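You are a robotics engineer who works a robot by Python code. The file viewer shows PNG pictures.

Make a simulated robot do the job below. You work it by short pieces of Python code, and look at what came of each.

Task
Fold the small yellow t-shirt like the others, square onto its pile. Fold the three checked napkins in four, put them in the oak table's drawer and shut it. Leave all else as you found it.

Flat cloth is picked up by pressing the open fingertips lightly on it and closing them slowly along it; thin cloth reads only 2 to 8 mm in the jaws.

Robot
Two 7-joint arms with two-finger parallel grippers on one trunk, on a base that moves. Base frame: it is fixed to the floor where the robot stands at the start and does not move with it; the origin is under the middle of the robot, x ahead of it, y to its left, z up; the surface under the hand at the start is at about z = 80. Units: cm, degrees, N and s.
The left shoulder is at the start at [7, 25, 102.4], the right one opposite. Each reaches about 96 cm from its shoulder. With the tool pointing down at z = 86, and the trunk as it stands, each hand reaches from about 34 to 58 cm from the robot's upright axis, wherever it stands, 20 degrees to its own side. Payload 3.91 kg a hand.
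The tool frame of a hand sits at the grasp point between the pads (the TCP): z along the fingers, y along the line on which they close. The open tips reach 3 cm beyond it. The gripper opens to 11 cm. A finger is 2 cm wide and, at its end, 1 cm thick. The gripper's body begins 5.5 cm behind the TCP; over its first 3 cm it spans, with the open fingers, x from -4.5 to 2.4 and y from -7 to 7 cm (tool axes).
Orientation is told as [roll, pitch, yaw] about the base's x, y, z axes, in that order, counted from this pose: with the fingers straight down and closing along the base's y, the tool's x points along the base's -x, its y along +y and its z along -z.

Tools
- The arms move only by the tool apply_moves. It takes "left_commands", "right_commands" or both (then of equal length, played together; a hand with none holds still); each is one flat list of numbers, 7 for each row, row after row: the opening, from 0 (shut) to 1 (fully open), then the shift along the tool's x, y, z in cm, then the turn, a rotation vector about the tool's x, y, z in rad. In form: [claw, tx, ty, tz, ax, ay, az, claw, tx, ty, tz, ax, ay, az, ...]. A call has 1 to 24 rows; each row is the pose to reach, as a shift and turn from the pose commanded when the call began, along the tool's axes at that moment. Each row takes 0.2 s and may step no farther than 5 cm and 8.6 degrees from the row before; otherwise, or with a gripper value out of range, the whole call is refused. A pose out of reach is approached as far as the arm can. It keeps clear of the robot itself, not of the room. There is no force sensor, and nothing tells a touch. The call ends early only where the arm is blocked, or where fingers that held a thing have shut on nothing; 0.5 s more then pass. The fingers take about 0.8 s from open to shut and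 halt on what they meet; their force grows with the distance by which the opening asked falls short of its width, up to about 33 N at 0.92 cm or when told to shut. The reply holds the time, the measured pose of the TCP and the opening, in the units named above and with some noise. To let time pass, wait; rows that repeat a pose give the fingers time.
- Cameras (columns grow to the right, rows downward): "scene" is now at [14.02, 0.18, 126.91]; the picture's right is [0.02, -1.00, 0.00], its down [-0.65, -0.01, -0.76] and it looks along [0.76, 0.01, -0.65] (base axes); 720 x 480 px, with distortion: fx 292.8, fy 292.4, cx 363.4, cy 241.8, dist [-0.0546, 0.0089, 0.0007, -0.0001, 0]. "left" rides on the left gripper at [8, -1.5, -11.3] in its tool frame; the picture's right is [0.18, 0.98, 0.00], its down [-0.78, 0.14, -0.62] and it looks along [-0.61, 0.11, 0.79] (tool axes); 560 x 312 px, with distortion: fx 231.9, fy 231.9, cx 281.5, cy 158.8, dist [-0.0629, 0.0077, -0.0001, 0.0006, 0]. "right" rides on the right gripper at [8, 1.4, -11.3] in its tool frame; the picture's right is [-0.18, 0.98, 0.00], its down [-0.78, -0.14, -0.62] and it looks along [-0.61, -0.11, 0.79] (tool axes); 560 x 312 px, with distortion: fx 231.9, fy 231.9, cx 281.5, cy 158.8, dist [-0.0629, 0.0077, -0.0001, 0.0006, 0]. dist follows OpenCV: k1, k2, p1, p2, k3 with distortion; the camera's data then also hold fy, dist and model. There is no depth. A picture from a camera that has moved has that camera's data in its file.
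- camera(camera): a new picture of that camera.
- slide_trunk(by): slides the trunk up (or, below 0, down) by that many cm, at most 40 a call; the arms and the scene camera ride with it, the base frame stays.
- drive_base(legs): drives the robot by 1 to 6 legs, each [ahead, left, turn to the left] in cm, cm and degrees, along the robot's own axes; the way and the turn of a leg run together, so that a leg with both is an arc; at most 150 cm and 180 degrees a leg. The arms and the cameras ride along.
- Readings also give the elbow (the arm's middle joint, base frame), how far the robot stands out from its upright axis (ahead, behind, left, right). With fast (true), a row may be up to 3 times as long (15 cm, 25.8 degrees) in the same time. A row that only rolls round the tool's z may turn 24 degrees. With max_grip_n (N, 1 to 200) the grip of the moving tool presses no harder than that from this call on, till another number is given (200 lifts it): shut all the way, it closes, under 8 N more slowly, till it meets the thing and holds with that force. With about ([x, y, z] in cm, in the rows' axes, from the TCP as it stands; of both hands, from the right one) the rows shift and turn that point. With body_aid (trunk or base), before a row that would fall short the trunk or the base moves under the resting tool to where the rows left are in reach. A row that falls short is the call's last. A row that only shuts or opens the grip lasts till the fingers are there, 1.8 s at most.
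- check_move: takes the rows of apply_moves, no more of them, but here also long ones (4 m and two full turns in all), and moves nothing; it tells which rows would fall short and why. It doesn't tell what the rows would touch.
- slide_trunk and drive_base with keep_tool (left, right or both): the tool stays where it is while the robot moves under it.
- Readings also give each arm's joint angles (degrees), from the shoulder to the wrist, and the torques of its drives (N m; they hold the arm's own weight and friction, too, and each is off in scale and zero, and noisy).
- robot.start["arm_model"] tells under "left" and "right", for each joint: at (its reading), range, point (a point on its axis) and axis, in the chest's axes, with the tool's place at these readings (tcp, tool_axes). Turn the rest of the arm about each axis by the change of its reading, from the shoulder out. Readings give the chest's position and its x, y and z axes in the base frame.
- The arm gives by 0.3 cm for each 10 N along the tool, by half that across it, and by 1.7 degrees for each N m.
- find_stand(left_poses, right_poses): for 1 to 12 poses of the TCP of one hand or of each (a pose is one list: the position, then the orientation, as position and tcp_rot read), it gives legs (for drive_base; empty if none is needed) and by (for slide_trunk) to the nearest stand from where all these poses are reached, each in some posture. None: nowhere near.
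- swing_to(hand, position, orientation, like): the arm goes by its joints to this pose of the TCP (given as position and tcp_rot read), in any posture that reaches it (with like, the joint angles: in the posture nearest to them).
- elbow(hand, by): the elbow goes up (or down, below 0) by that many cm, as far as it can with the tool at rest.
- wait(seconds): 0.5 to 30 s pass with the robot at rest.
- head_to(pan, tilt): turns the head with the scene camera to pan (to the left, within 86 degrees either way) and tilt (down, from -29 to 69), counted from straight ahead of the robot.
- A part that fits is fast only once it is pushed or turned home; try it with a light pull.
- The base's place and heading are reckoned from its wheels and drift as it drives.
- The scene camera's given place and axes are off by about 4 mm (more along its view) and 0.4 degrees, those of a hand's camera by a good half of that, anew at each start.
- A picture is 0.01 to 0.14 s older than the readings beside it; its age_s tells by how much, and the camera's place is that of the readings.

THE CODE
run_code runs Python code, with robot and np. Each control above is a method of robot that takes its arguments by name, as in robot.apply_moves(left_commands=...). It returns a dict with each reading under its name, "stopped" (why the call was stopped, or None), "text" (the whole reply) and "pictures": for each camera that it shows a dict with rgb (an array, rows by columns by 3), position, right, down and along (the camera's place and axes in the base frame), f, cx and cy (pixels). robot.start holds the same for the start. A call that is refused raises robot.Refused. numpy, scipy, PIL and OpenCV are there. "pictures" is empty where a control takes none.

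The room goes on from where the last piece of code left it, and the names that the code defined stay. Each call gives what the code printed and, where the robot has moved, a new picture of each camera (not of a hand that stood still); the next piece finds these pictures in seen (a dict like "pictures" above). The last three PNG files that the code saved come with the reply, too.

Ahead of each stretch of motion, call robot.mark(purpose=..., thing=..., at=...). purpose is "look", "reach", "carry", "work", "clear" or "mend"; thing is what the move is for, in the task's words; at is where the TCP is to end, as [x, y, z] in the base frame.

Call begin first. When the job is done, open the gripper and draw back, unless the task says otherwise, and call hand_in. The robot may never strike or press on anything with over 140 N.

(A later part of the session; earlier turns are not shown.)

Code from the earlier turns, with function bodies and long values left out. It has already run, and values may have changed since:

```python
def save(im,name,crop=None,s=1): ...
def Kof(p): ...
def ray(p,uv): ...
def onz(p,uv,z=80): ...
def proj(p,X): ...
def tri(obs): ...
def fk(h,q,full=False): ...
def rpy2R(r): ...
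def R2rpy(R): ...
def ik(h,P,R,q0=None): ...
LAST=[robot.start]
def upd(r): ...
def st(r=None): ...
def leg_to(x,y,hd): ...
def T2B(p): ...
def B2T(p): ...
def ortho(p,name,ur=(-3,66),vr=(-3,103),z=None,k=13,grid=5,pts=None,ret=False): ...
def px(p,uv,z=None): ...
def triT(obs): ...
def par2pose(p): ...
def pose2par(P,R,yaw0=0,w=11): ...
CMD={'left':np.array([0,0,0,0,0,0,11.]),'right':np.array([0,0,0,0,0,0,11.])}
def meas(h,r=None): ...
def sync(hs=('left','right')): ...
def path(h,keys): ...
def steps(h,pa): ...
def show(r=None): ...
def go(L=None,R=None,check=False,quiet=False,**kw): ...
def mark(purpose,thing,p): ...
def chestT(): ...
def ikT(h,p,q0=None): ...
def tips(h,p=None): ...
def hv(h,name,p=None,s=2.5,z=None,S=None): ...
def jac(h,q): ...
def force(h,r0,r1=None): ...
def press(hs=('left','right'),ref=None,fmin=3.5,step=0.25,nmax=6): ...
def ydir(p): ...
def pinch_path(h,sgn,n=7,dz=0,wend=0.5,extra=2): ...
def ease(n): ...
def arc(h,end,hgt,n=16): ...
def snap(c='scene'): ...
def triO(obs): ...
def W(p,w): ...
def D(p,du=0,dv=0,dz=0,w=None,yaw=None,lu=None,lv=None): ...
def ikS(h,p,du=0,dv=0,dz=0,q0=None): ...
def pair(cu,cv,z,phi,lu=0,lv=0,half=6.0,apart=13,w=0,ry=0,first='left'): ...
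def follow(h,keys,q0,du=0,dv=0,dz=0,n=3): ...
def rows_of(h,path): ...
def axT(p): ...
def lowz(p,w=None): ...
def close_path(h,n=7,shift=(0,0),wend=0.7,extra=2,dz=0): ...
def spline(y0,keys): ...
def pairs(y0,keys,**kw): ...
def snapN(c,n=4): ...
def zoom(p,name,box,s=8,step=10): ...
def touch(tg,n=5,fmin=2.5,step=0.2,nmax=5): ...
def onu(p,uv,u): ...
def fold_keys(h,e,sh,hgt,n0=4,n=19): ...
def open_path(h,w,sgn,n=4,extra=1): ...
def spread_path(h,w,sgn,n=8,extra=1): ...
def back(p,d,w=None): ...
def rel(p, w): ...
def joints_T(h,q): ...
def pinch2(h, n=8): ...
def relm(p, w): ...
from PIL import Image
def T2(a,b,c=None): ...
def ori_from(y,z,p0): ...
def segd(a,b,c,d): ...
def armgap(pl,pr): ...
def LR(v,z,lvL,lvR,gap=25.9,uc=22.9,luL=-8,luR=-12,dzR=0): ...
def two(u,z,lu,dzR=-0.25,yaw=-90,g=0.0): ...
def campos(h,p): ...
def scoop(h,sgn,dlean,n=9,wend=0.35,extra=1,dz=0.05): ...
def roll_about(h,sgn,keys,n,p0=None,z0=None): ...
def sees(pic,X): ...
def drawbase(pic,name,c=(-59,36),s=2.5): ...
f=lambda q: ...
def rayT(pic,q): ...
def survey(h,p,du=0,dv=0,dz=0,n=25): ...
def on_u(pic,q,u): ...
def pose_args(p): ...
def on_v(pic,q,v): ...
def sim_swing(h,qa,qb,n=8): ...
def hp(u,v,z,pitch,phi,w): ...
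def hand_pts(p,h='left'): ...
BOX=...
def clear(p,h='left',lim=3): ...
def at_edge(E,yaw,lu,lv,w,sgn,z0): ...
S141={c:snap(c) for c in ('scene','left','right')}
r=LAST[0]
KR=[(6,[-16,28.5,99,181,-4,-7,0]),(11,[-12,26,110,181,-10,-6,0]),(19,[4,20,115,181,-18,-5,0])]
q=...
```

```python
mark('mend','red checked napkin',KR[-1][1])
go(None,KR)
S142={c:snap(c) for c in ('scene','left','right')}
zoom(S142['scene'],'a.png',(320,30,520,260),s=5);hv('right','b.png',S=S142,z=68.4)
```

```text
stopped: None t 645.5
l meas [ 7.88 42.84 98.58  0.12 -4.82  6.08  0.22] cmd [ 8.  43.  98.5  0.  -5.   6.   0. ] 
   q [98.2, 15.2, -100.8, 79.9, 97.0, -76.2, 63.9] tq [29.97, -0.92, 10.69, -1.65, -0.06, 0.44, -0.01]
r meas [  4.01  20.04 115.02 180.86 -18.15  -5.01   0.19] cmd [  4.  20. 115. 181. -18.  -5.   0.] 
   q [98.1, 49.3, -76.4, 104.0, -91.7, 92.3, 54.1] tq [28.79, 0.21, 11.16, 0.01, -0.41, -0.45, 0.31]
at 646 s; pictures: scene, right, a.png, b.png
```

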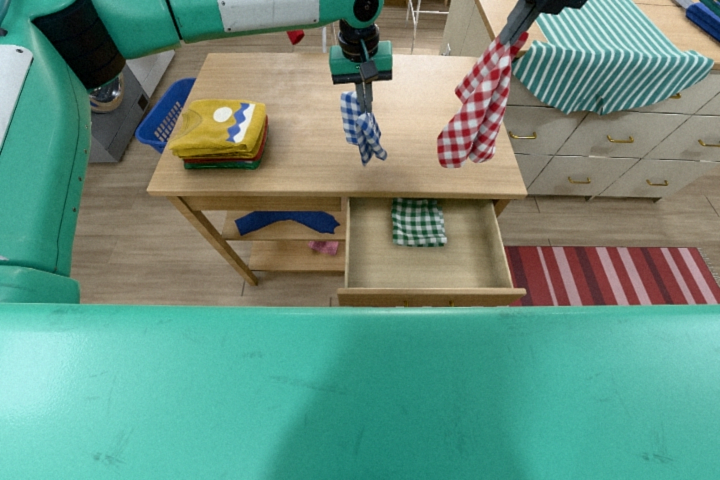

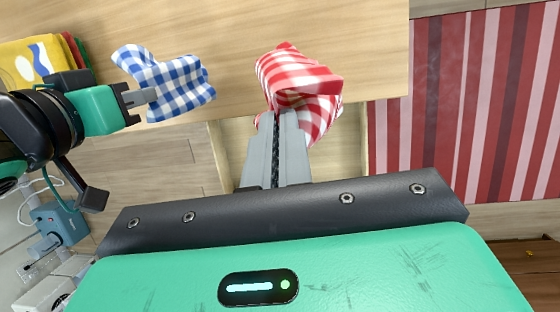

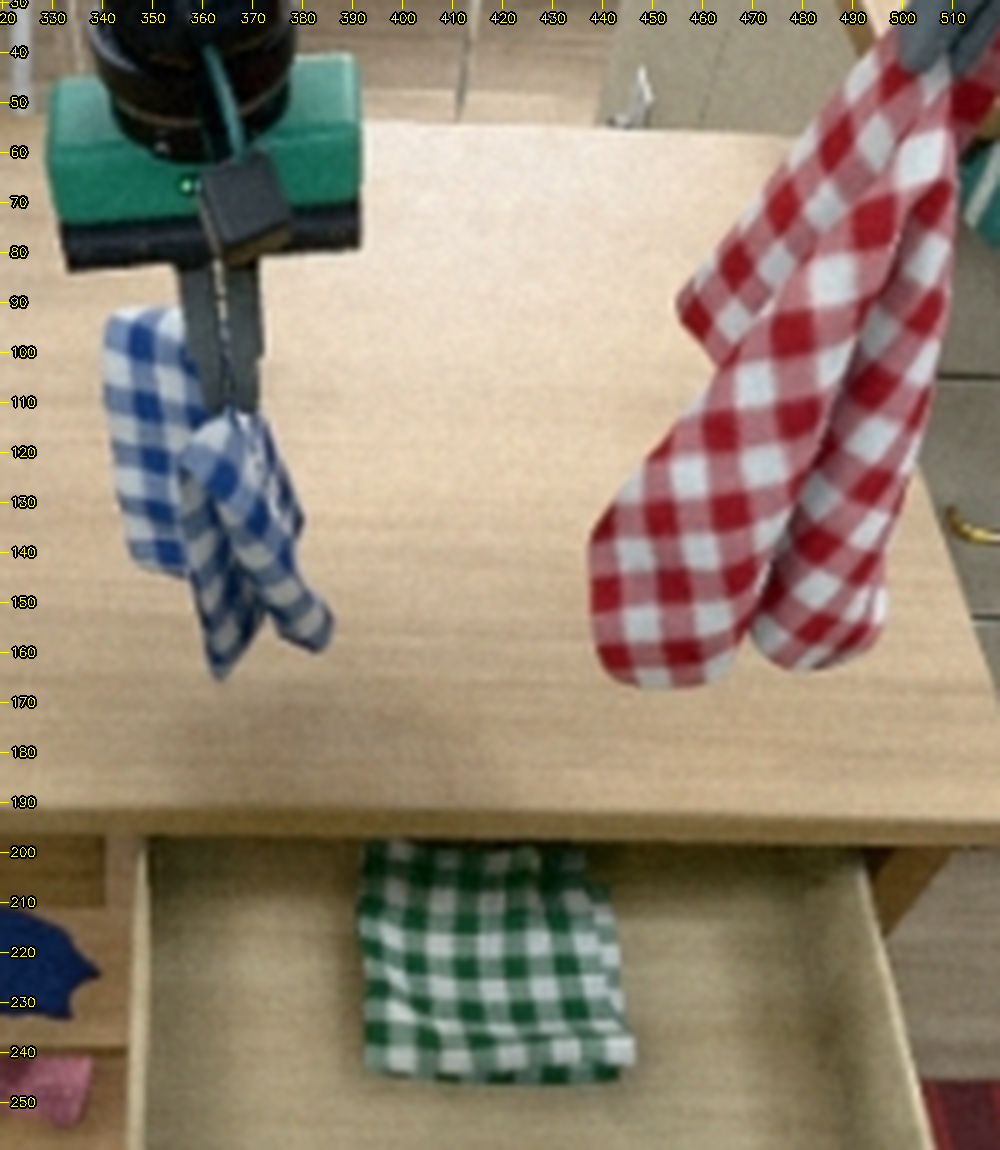

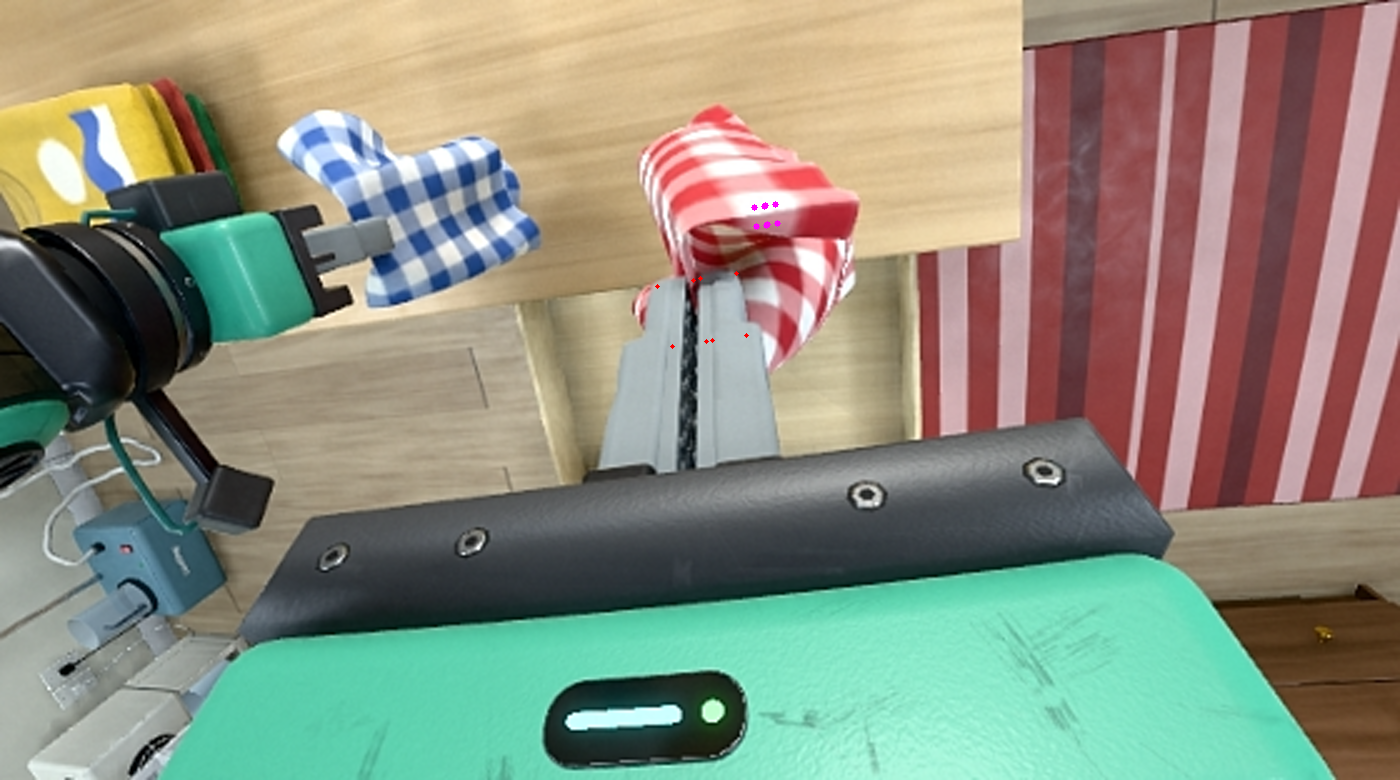

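```python
mark('carry','blue checked napkin',[-17.8,12,70.4,-6,-3,-20,0])
r=upd(robot.drive_base(legs=[[0,-14,0]]));sync();print(r['stopped'],r['robot x, y, heading'])
print('base T',B2T(np.array([*r['robot x, y, heading'][:2],0])))
KL=[(6,[-7,31,97,-10,-4,3,0]),(11,[-15.5,34.5,91,-24,-3,0,0]),(16,[-17.3,36,84,-32,-3,-4,0])]
go(KL,None,check=True)
go(KL,None)
S143={c:snap(c) for c in ('scene','left','right')}
zoom(S143['scene'],'a.png',(290,160,470,310),s=6);hv('left','b.png',S=S143,z=68.4)
```

```text
None [-5.35, 19.15, -23.2]
base T [-58.89  27.66   0.  ]
{'left': array([3.3, 3.2])} every row is in reach
stopped: None t 652.5
l meas [-17.25  36.09  83.97 -32.11  -2.86  -3.99   0.22] cmd [-17.3  36.   84.  -32.   -3.   -4.    0. ] 
   q [91.7, 26.5, -116.2, 123.9, 73.9, -72.6, 68.5] tq [21.39, -0.47, 8.65, 1.35, -0.15, 0.28, -0.02]
r meas [  3.97   5.94 114.96 180.84 -17.95  -4.9    0.19] cmd [  3.97   6.02 114.99 180.94 -17.94  -4.94   0.  ] 
   q [98.6, 46.4, -77.1, 103.6, -92.3, 93.2, 56.2] tq [29.33, -1.83, 11.84, 0.55, -0.41, -0.45, 0.25]
at 653 s; pictures: scene, right, left, a.png, b.png
```

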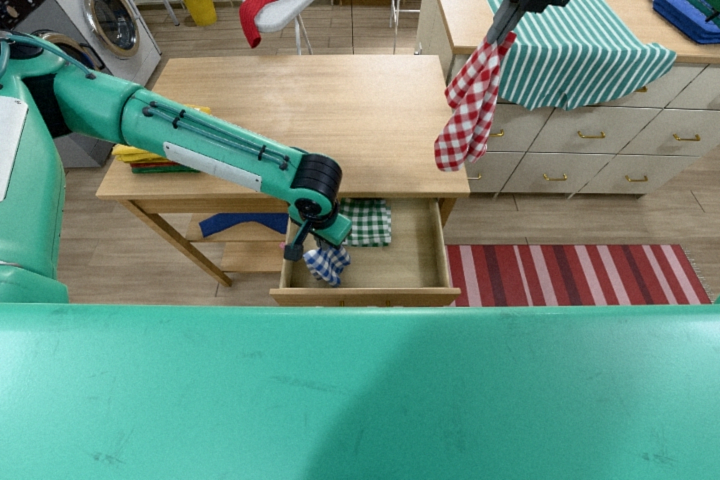

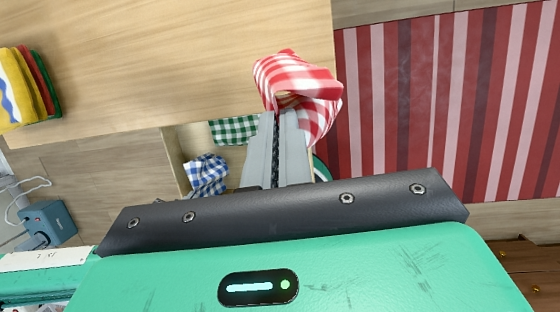

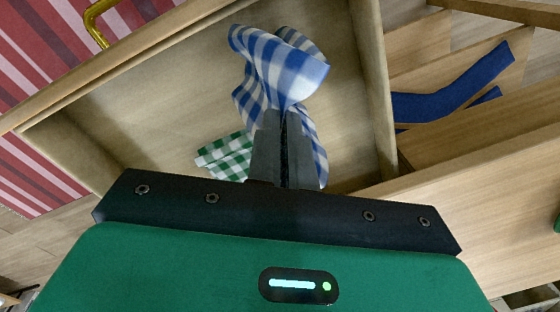

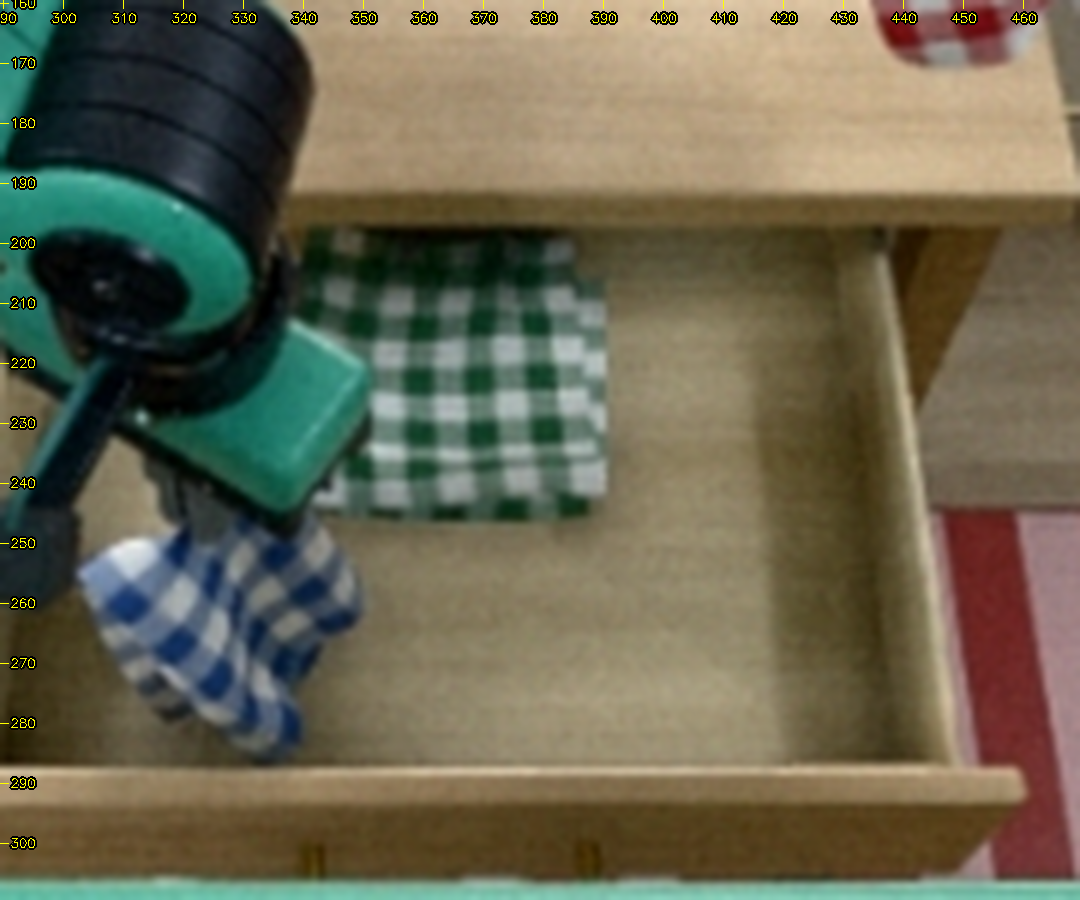

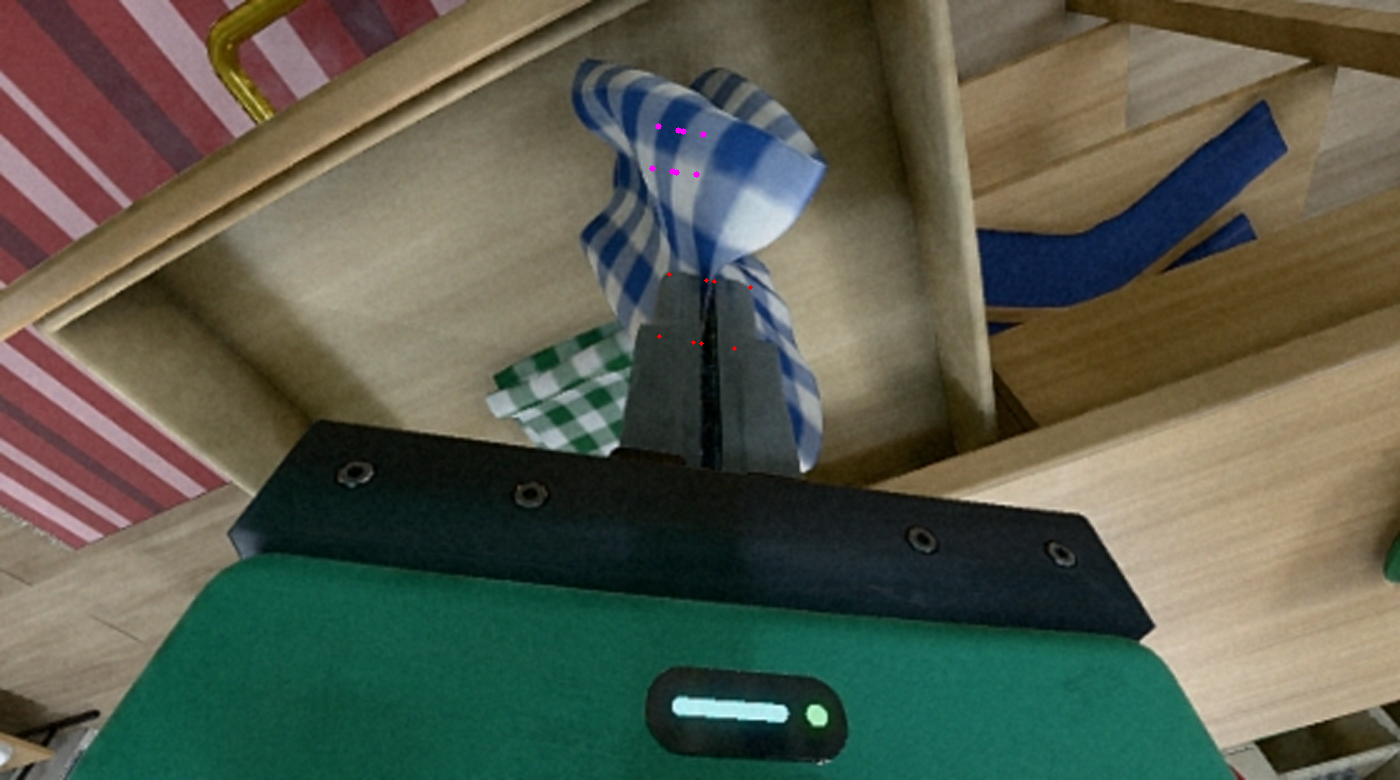

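```python
S=S143
for q,z in (((57,331),75),((600,25),75),((250,493),75),((975,250),75),((935,250),75),((155,283),68.4),((320,418),68.4),((495,378),69.5),((615,322),69.5),((488,402),70)):
    print(q,px(S['left'],f(*q) if f.__code__.co_argcount==2 else f(q),z).round(1))
print('scene',[px(S['scene'],q,z).round(1) for q,z in (((448,287),75),((437,200),75),((390,245),69),((342,245),69),((421,286),68.4))])
print('near hem',triT([(S['scene'],(338,284)),(S['left'],(578/2.5,70/2.5))]),triT([(S['scene'],(318,279)),(S['left'],(718/2.5,69/2.5))]),triT([(S['scene'],(349,261)),(S['left'],(582/2.5,236/2.5))]))
print(BOX)
KL=[(4,[-17.5,33.5,80.5,-30,-3,-11,0]),(9,[-17.7,27.5,77.2,-22,-3,-19,0]),(14,[-17.8,20,73.8,-13,-3,-23,0]),(20,[-17.8,13,70.5,-6,-3,-21,0])]
print([clear(p,lim=2) for p in path('left',KL)[8:]]);go(KL,None,check=True)
```

```text
(57, 331) [-23.7   7.9  75. ]
(600, 25) [-24.   35.8  75. ]
(250, 493) [-12.1   7.1  75. ]
(975, 250) [-9.9 47.2 75. ]
(935, 250) [-10.7  45.5  75. ]
(155, 283) [-22.8   7.1  68.4]
(320, 418) [-11.5   8.1  68.4]
(495, 378) [-9.9 20.9 69.5]
(615, 322) [-10.3  29.2  69.5]
(488, 402) [-8.8 19.8 70. ]
scene [array([-23.7,   7.3,  75. ]), array([ 1.6,  6.9, 75. ]), array([-9.4, 19.9, 69. ]), array([-9.3, 33.2, 69. ]), array([-21.1,  12.3,  68.4])]
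near hem (array([-22.5 ,  33.84,  73.06]), array([0.43, 0.43])) (array([-20.26,  39.03,  71.14]), array([0.2, 0.2])) (array([-16.62,  31.05,  73.56]), array([0.36, 0.36]))
{'top': ([0, 0, 77.5], [63, 100, 80.3]), 'lwall': ([-25, 46.5, 67], [10, 47.7, 75.2]), 'rwall': ([-25, 5.9, 67], [10, 7.1, 75.2]), 'front': ([-25.9, 4.4, 66.3], [-24.0, 49.3, 77.2]), 'floor': ([-25, 6, 67], [10, 47, 68.5]), 'pile': ([5, 70.2, 80], [27, 93, 88.3])}
[{}, {}, {}, {}, {}, {}, {}, {}, {'body-rwall': 1.7}, {'body-rwall': 1.5}, {'body-rwall': 1.5, 'fing-floor': 1.7}, {'body-rwall': 1.4, 'fing-floor': 1.6}]
{'left': array([1.8, 2.4])} every row is in reach
at 653 s; pictures: scene
```

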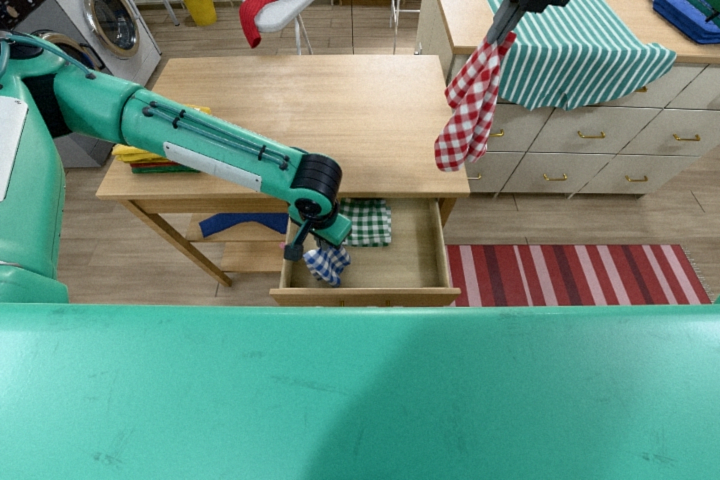

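```python
KL=[(4,[-17.3,33.5,80.5,-30,-3,-11,0]),(9,[-17.4,27.5,77.2,-22,-3,-19,0]),(15,[-17.5,20,73.8,-13,-3,-23,0])]
go(KL,None)
S144={c:snap(c) for c in ('scene','left','right')}
zoom(S144['scene'],'a.png',(290,160,470,310),s=6);hv('left','b.png',S=S144,z=68.4);zoom(S144['right'],'c.png',(150,105,330,210),s=6)
```

```text
stopped: None t 656.3
l meas [-17.47  20.13  73.75 -12.87  -2.92 -22.91   0.22] cmd [-17.5  20.   73.8 -13.   -3.  -23.    0. ] 
   q [78.0, -9.1, -118.3, 88.0, 79.8, -86.8, 89.7] tq [22.88, -2.52, 8.38, 1.68, -0.14, 0.02, 0.08]
r meas [  3.98   5.95 114.94 180.86 -17.95  -5.01   0.19] cmd [  3.97   6.02 114.99 180.94 -17.94  -4.94   0.  ] 
   q [98.7, 46.2, -77.1, 103.5, -92.3, 93.3, 56.3] tq [29.86, -2.08, 11.38, -0.57, -0.32, -0.48, 0.29]
at 657 s; pictures: scene, left, a.png, b.png, c.png
```

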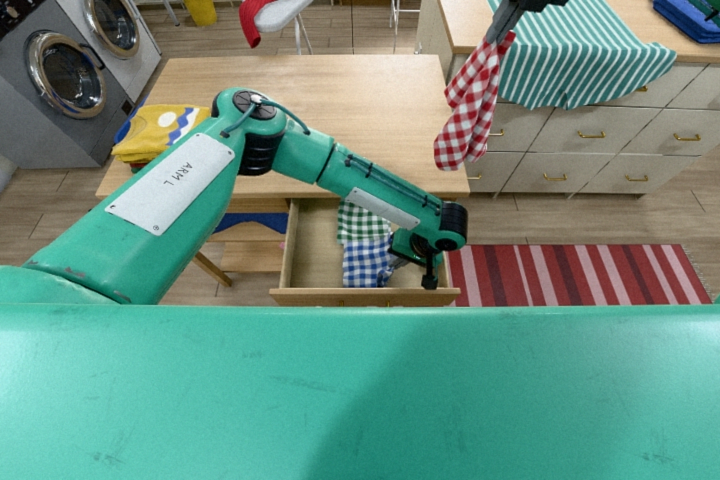

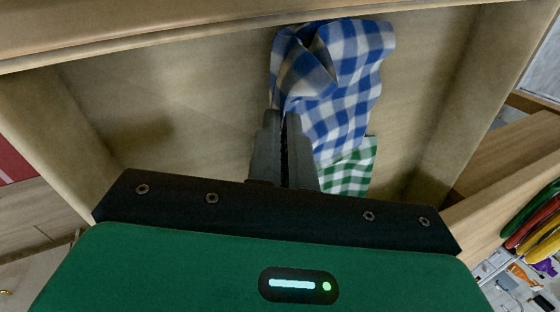

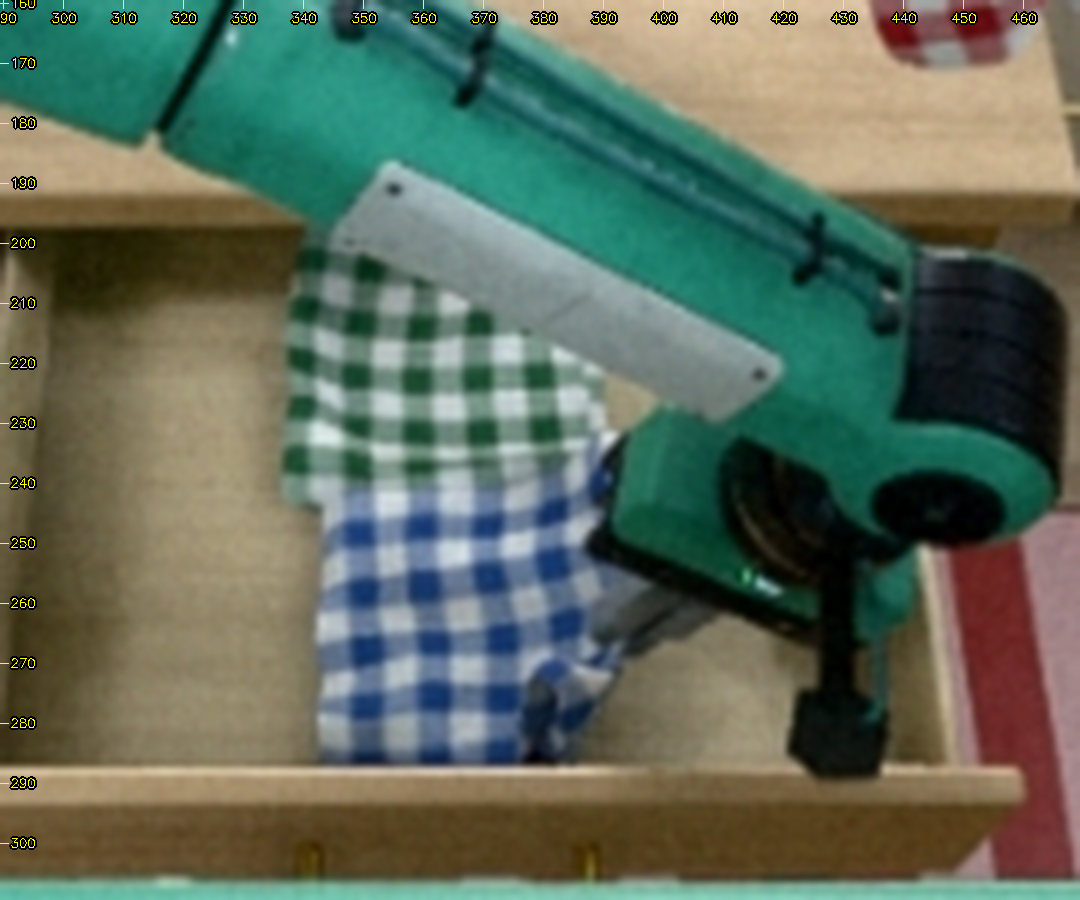

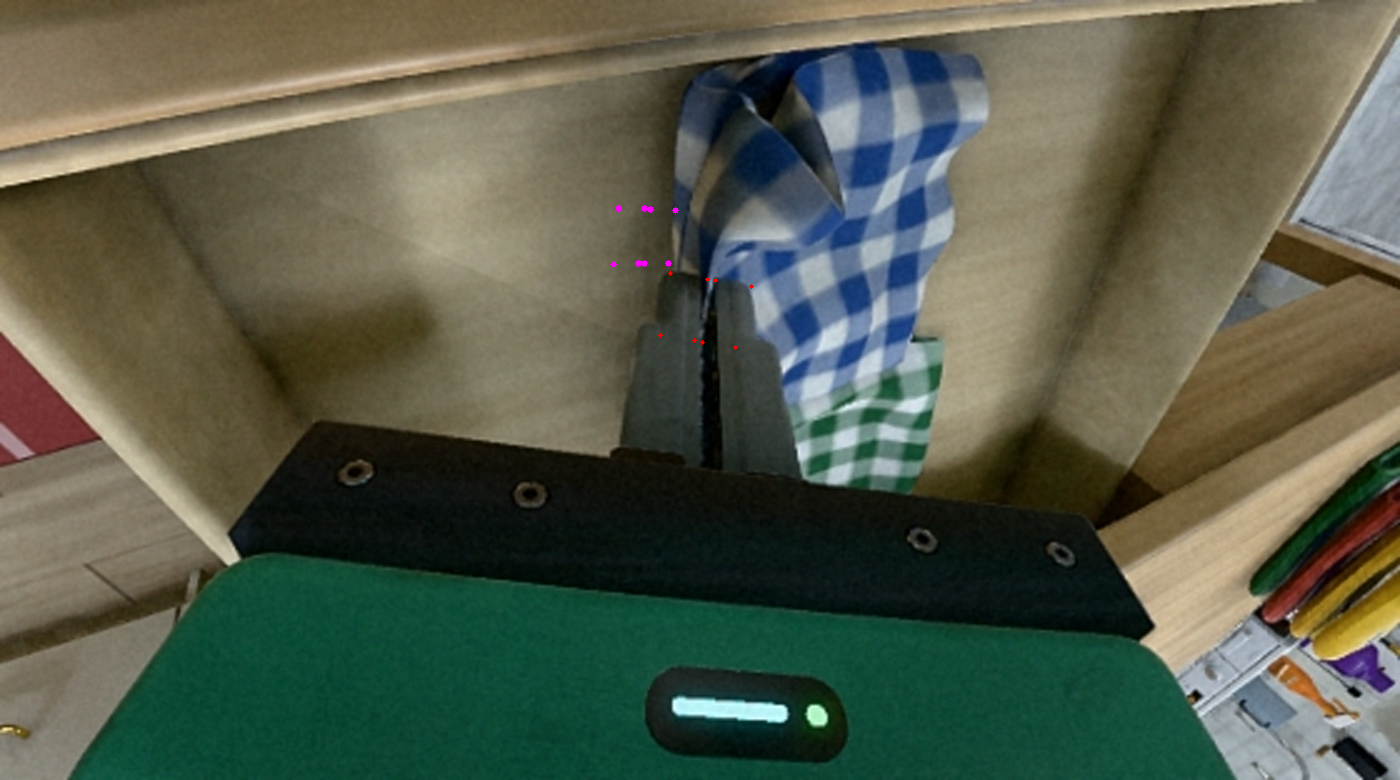

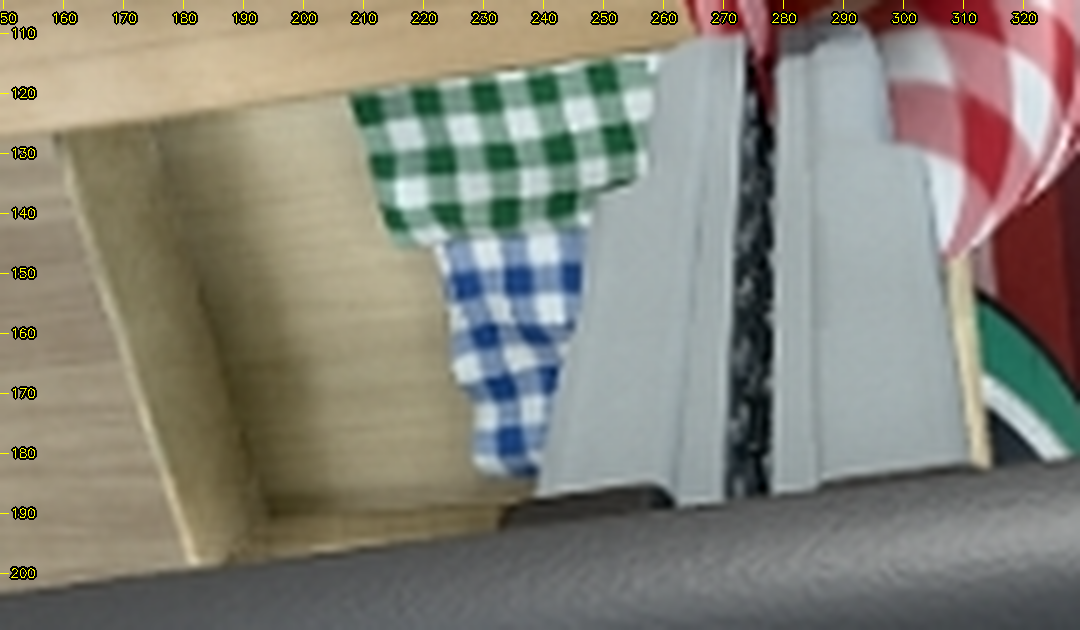

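```python
KL=[(4,[-17.7,16.3,72.0,-3,-3,-24,0]),(9,[-17.8,12.8,70.4,6,-3,-21,0])]
print([clear(p,lim=1.5) for p in path('left',KL)]);go(KL,None,check=True)
go(KL,None)
S145={c:snap(c) for c in ('scene','left','right')}
zoom(S145['scene'],'a.png',(330,190,490,310),s=7);hv('left','b.png',S=S145,z=68.4)
```

```text
[{}, {}, {}, {}, {'body-rwall': 1.3}, {'body-rwall': 1.3}, {'body-rwall': 1.4}, {'body-rwall': 1.5}, {'fing-floor': 1.4}]
{'left': array([1.4, 3.3])} every row is in reach
stopped: None t 659.0
l meas [-17.77  12.92  70.37   6.04  -3.09 -21.29   0.22] cmd [-17.8  12.8  70.4   6.   -3.  -21.    0. ] 
   q [69.4, -17.1, -115.3, 73.4, 74.9, -88.5, 104.0] tq [20.72, -4.21, 8.91, 1.9, -0.15, 0.08, 0.17]
r meas [  3.97   5.95 114.93 180.86 -17.95  -5.01   0.19] cmd [  3.97   6.02 114.99 180.94 -17.94  -4.94   0.  ] 
   q [98.7, 46.2, -77.1, 103.5, -92.3, 93.3, 56.3] tq [29.76, -1.69, 11.92, -0.3, -0.31, -0.42, 0.15]
at 659 s; pictures: scene, left, a.png, b.png
```

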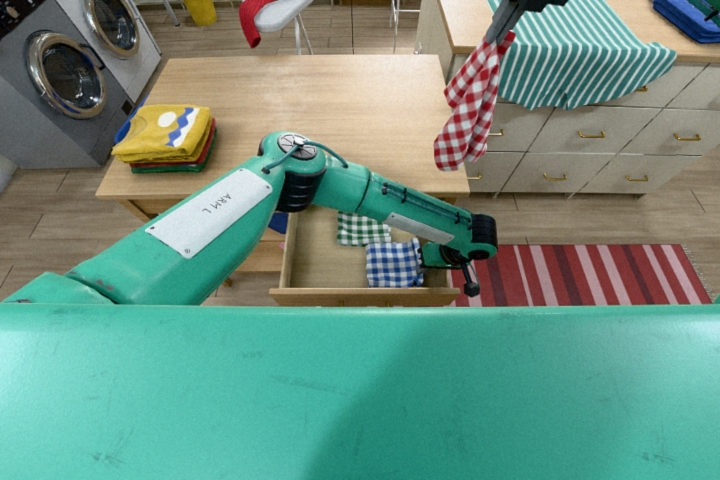

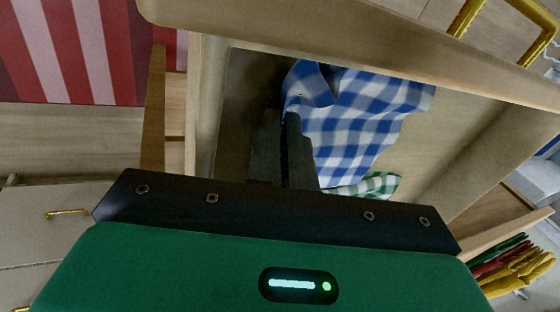

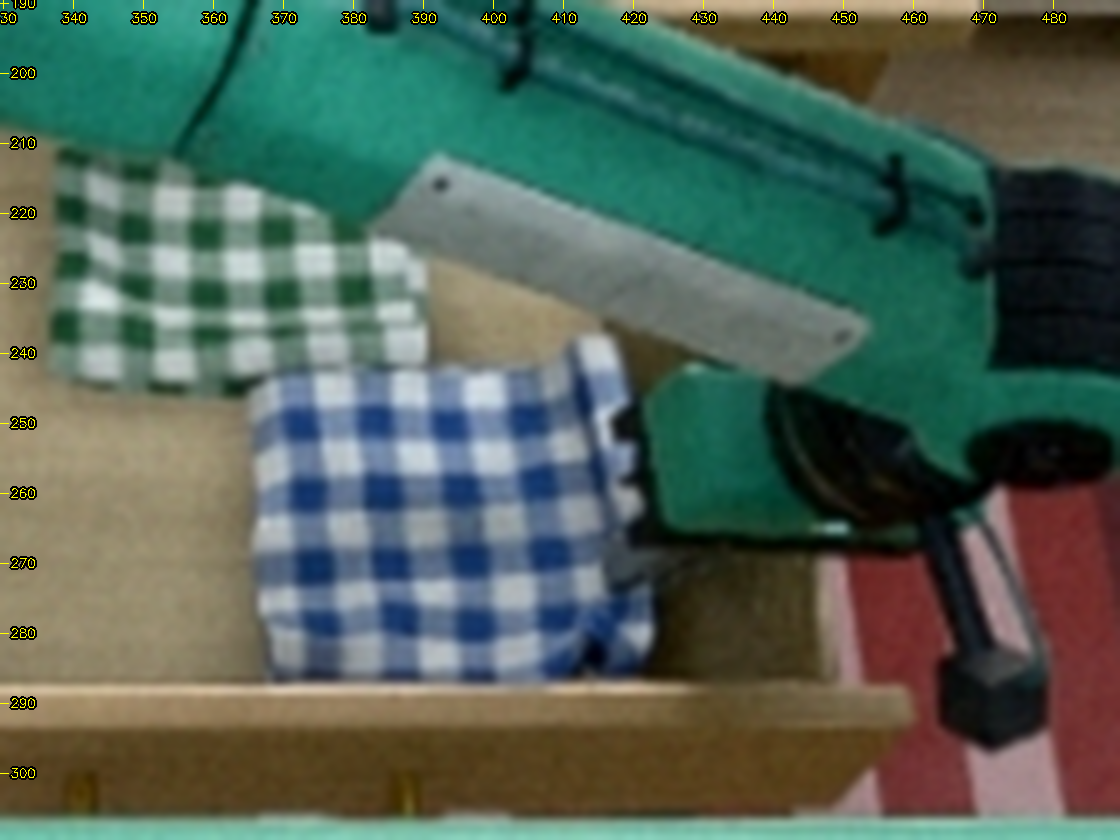

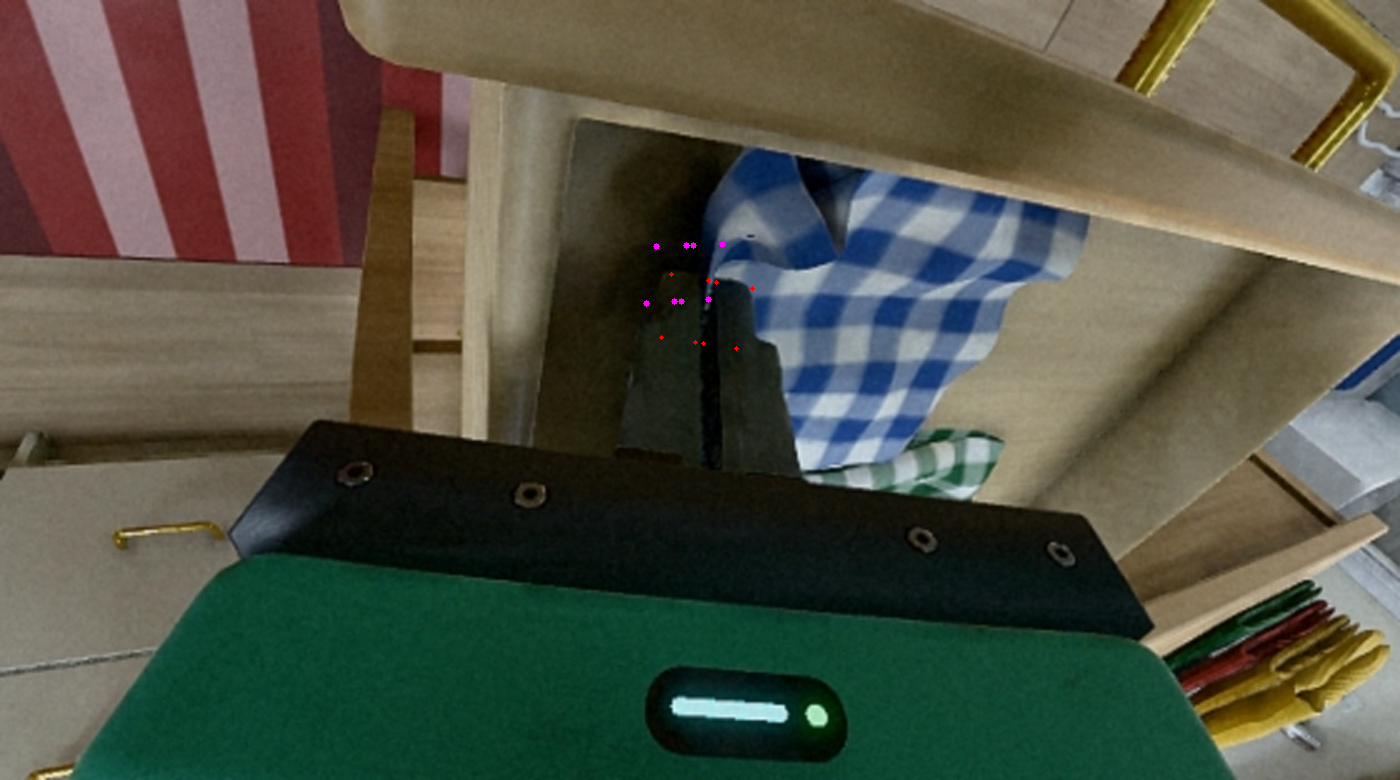

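```python
p0=CMD['left'].copy()
a1=relm(p0,1.5);a2=D(back(a1,3.0),dv=-0.5,lv=-17);a3=np.array([-16.5,13.5,79.5,0,-5,-8,1.5])
KL=[(3,a1),(7,a2),(12,a3)]
print([clear(p,lim=1.3) for p in path('left',KL)]);go(KL,None,check=True)
```

```text
[{}, {'fing-rwall': 1.1, 'fing-floor': 1.1}, {'fing-rwall': 0.6, 'fing-floor': 0.9}, {'fing-rwall': 0.2, 'fing-floor': 1.2}, {'fing-rwall': 0.1}, {'fing-rwall': 0.5}, {'fing-rwall': 0.3}, {}, {}, {}, {}, {}]
{'left': array([2.1, 2.9])} every row is in reach
at 659 s; pictures: scene
```

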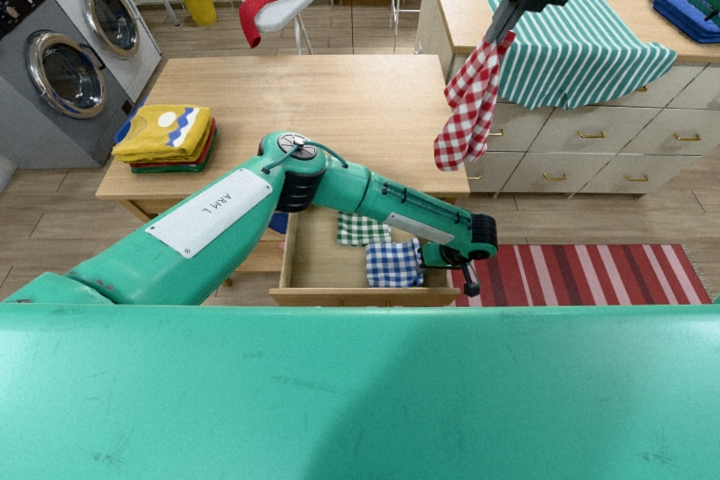

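```python
a1=np.array([-17.8,12.45,70.3,5,-3,-14,1.4]);a2=np.array([-17.8,11.7,73.4,4,-3,-11,1.4]);a3=np.array([-16.5,13.5,79.5,0,-5,-6,1.4])
KL=[(3,a1),(7,a2),(12,a3)]
print([clear(p,lim=1.3) for p in path('left',KL)])
mark('clear','blue checked napkin',a3)
go(KL,None)
S146={c:snap(c) for c in ('scene','left','right')}
zoom(S146['scene'],'a.png',(330,190,490,310),s=7);hv('left','b.png',S=S146,z=68.4);ortho(S146['left'],'o.png',ur=(-26,2),vr=(4,38),z=69.5,k=30,grid=2)
```

```text
[{}, {}, {}, {}, {}, {}, {}, {}, {}, {}, {}, {}]
stopped: None t 662.0
l meas [-16.38  13.6   79.47   0.14  -4.79  -6.1    1.44] cmd [-16.5  13.5  79.5   0.   -5.   -6.    1.4] 
   q [78.0, -5.4, -106.7, 93.5, 73.1, -82.6, 103.2] tq [22.2, -2.18, 9.98, 1.54, -0.13, 0.22, 0.05]
r meas [  3.98   5.94 114.93 180.86 -17.95  -5.01   0.19] cmd [  3.97   6.02 114.99 180.94 -17.94  -4.94   0.  ] 
   q [98.8, 46.2, -77.1, 103.5, -92.3, 93.4, 56.3] tq [29.96, -1.37, 11.87, -0.3, -0.39, -0.38, 0.26]
at 662 s; pictures: scene, left, a.png, b.png, o.png
```

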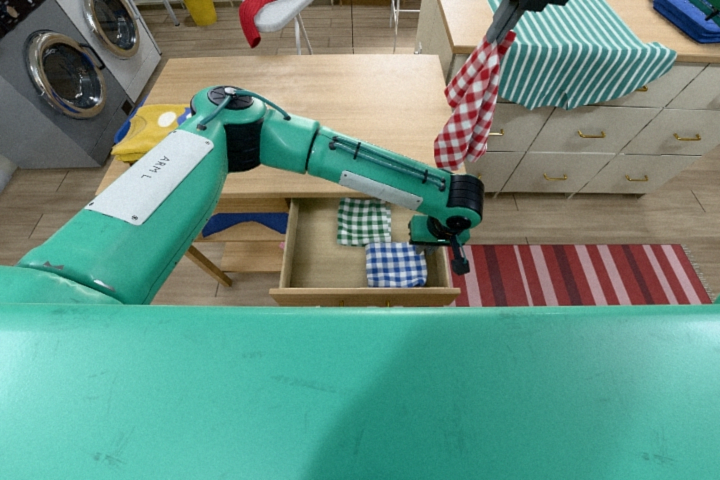

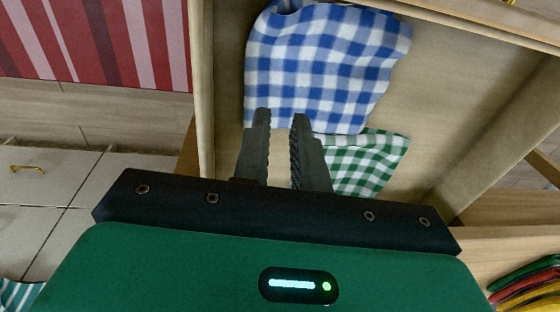

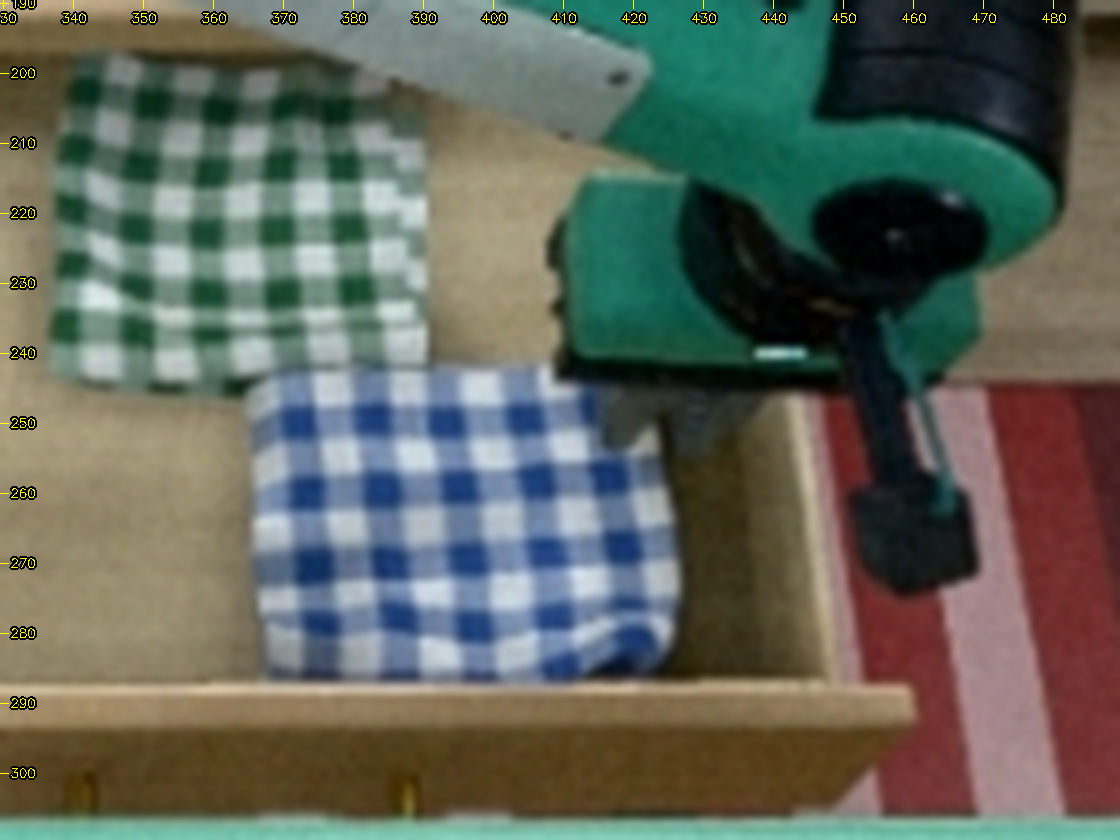

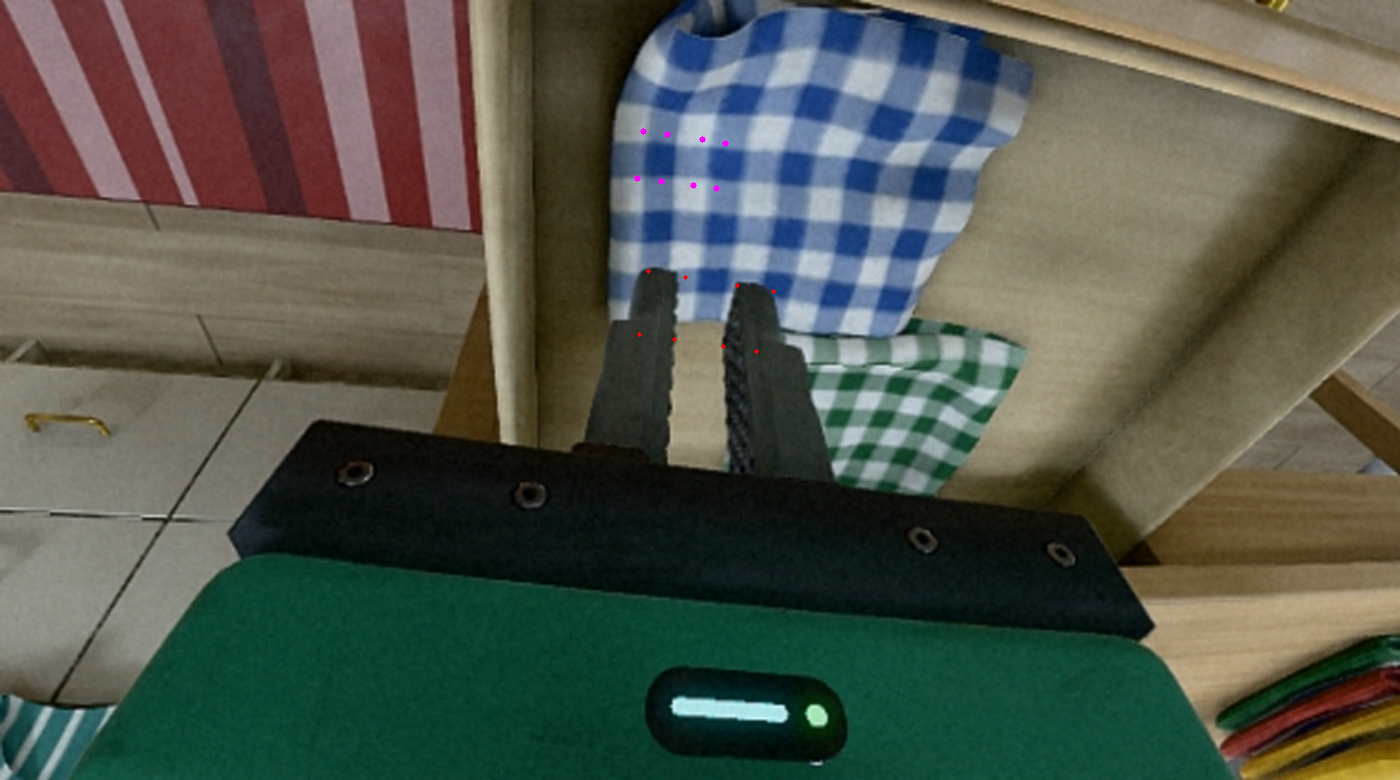

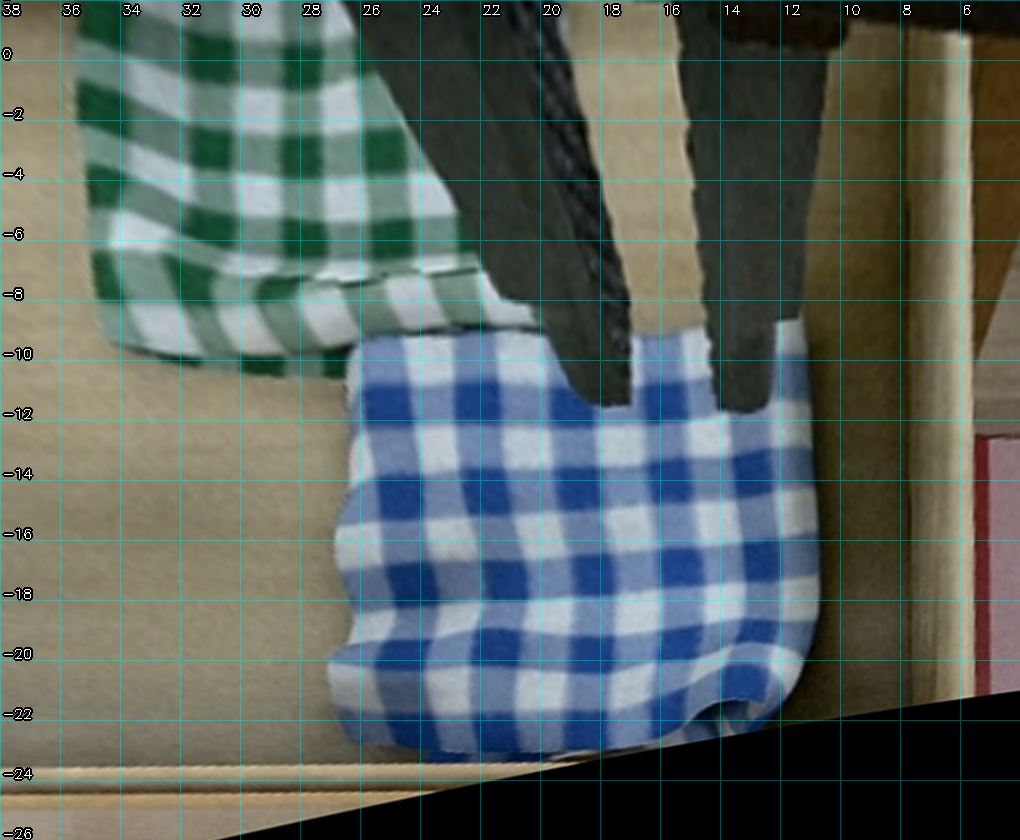

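```python
S=S146
zoom(S['scene'],'a.png',(395,260,440,292),s=22,step=5);zoom(S['left'],'b.png',(240,0,330,60),s=12,step=5)
zoom(S['scene'],'c.png',(420,20,530,180),s=7)
```

```text
at 662 s; pictures: a.png, b.png, c.png
```

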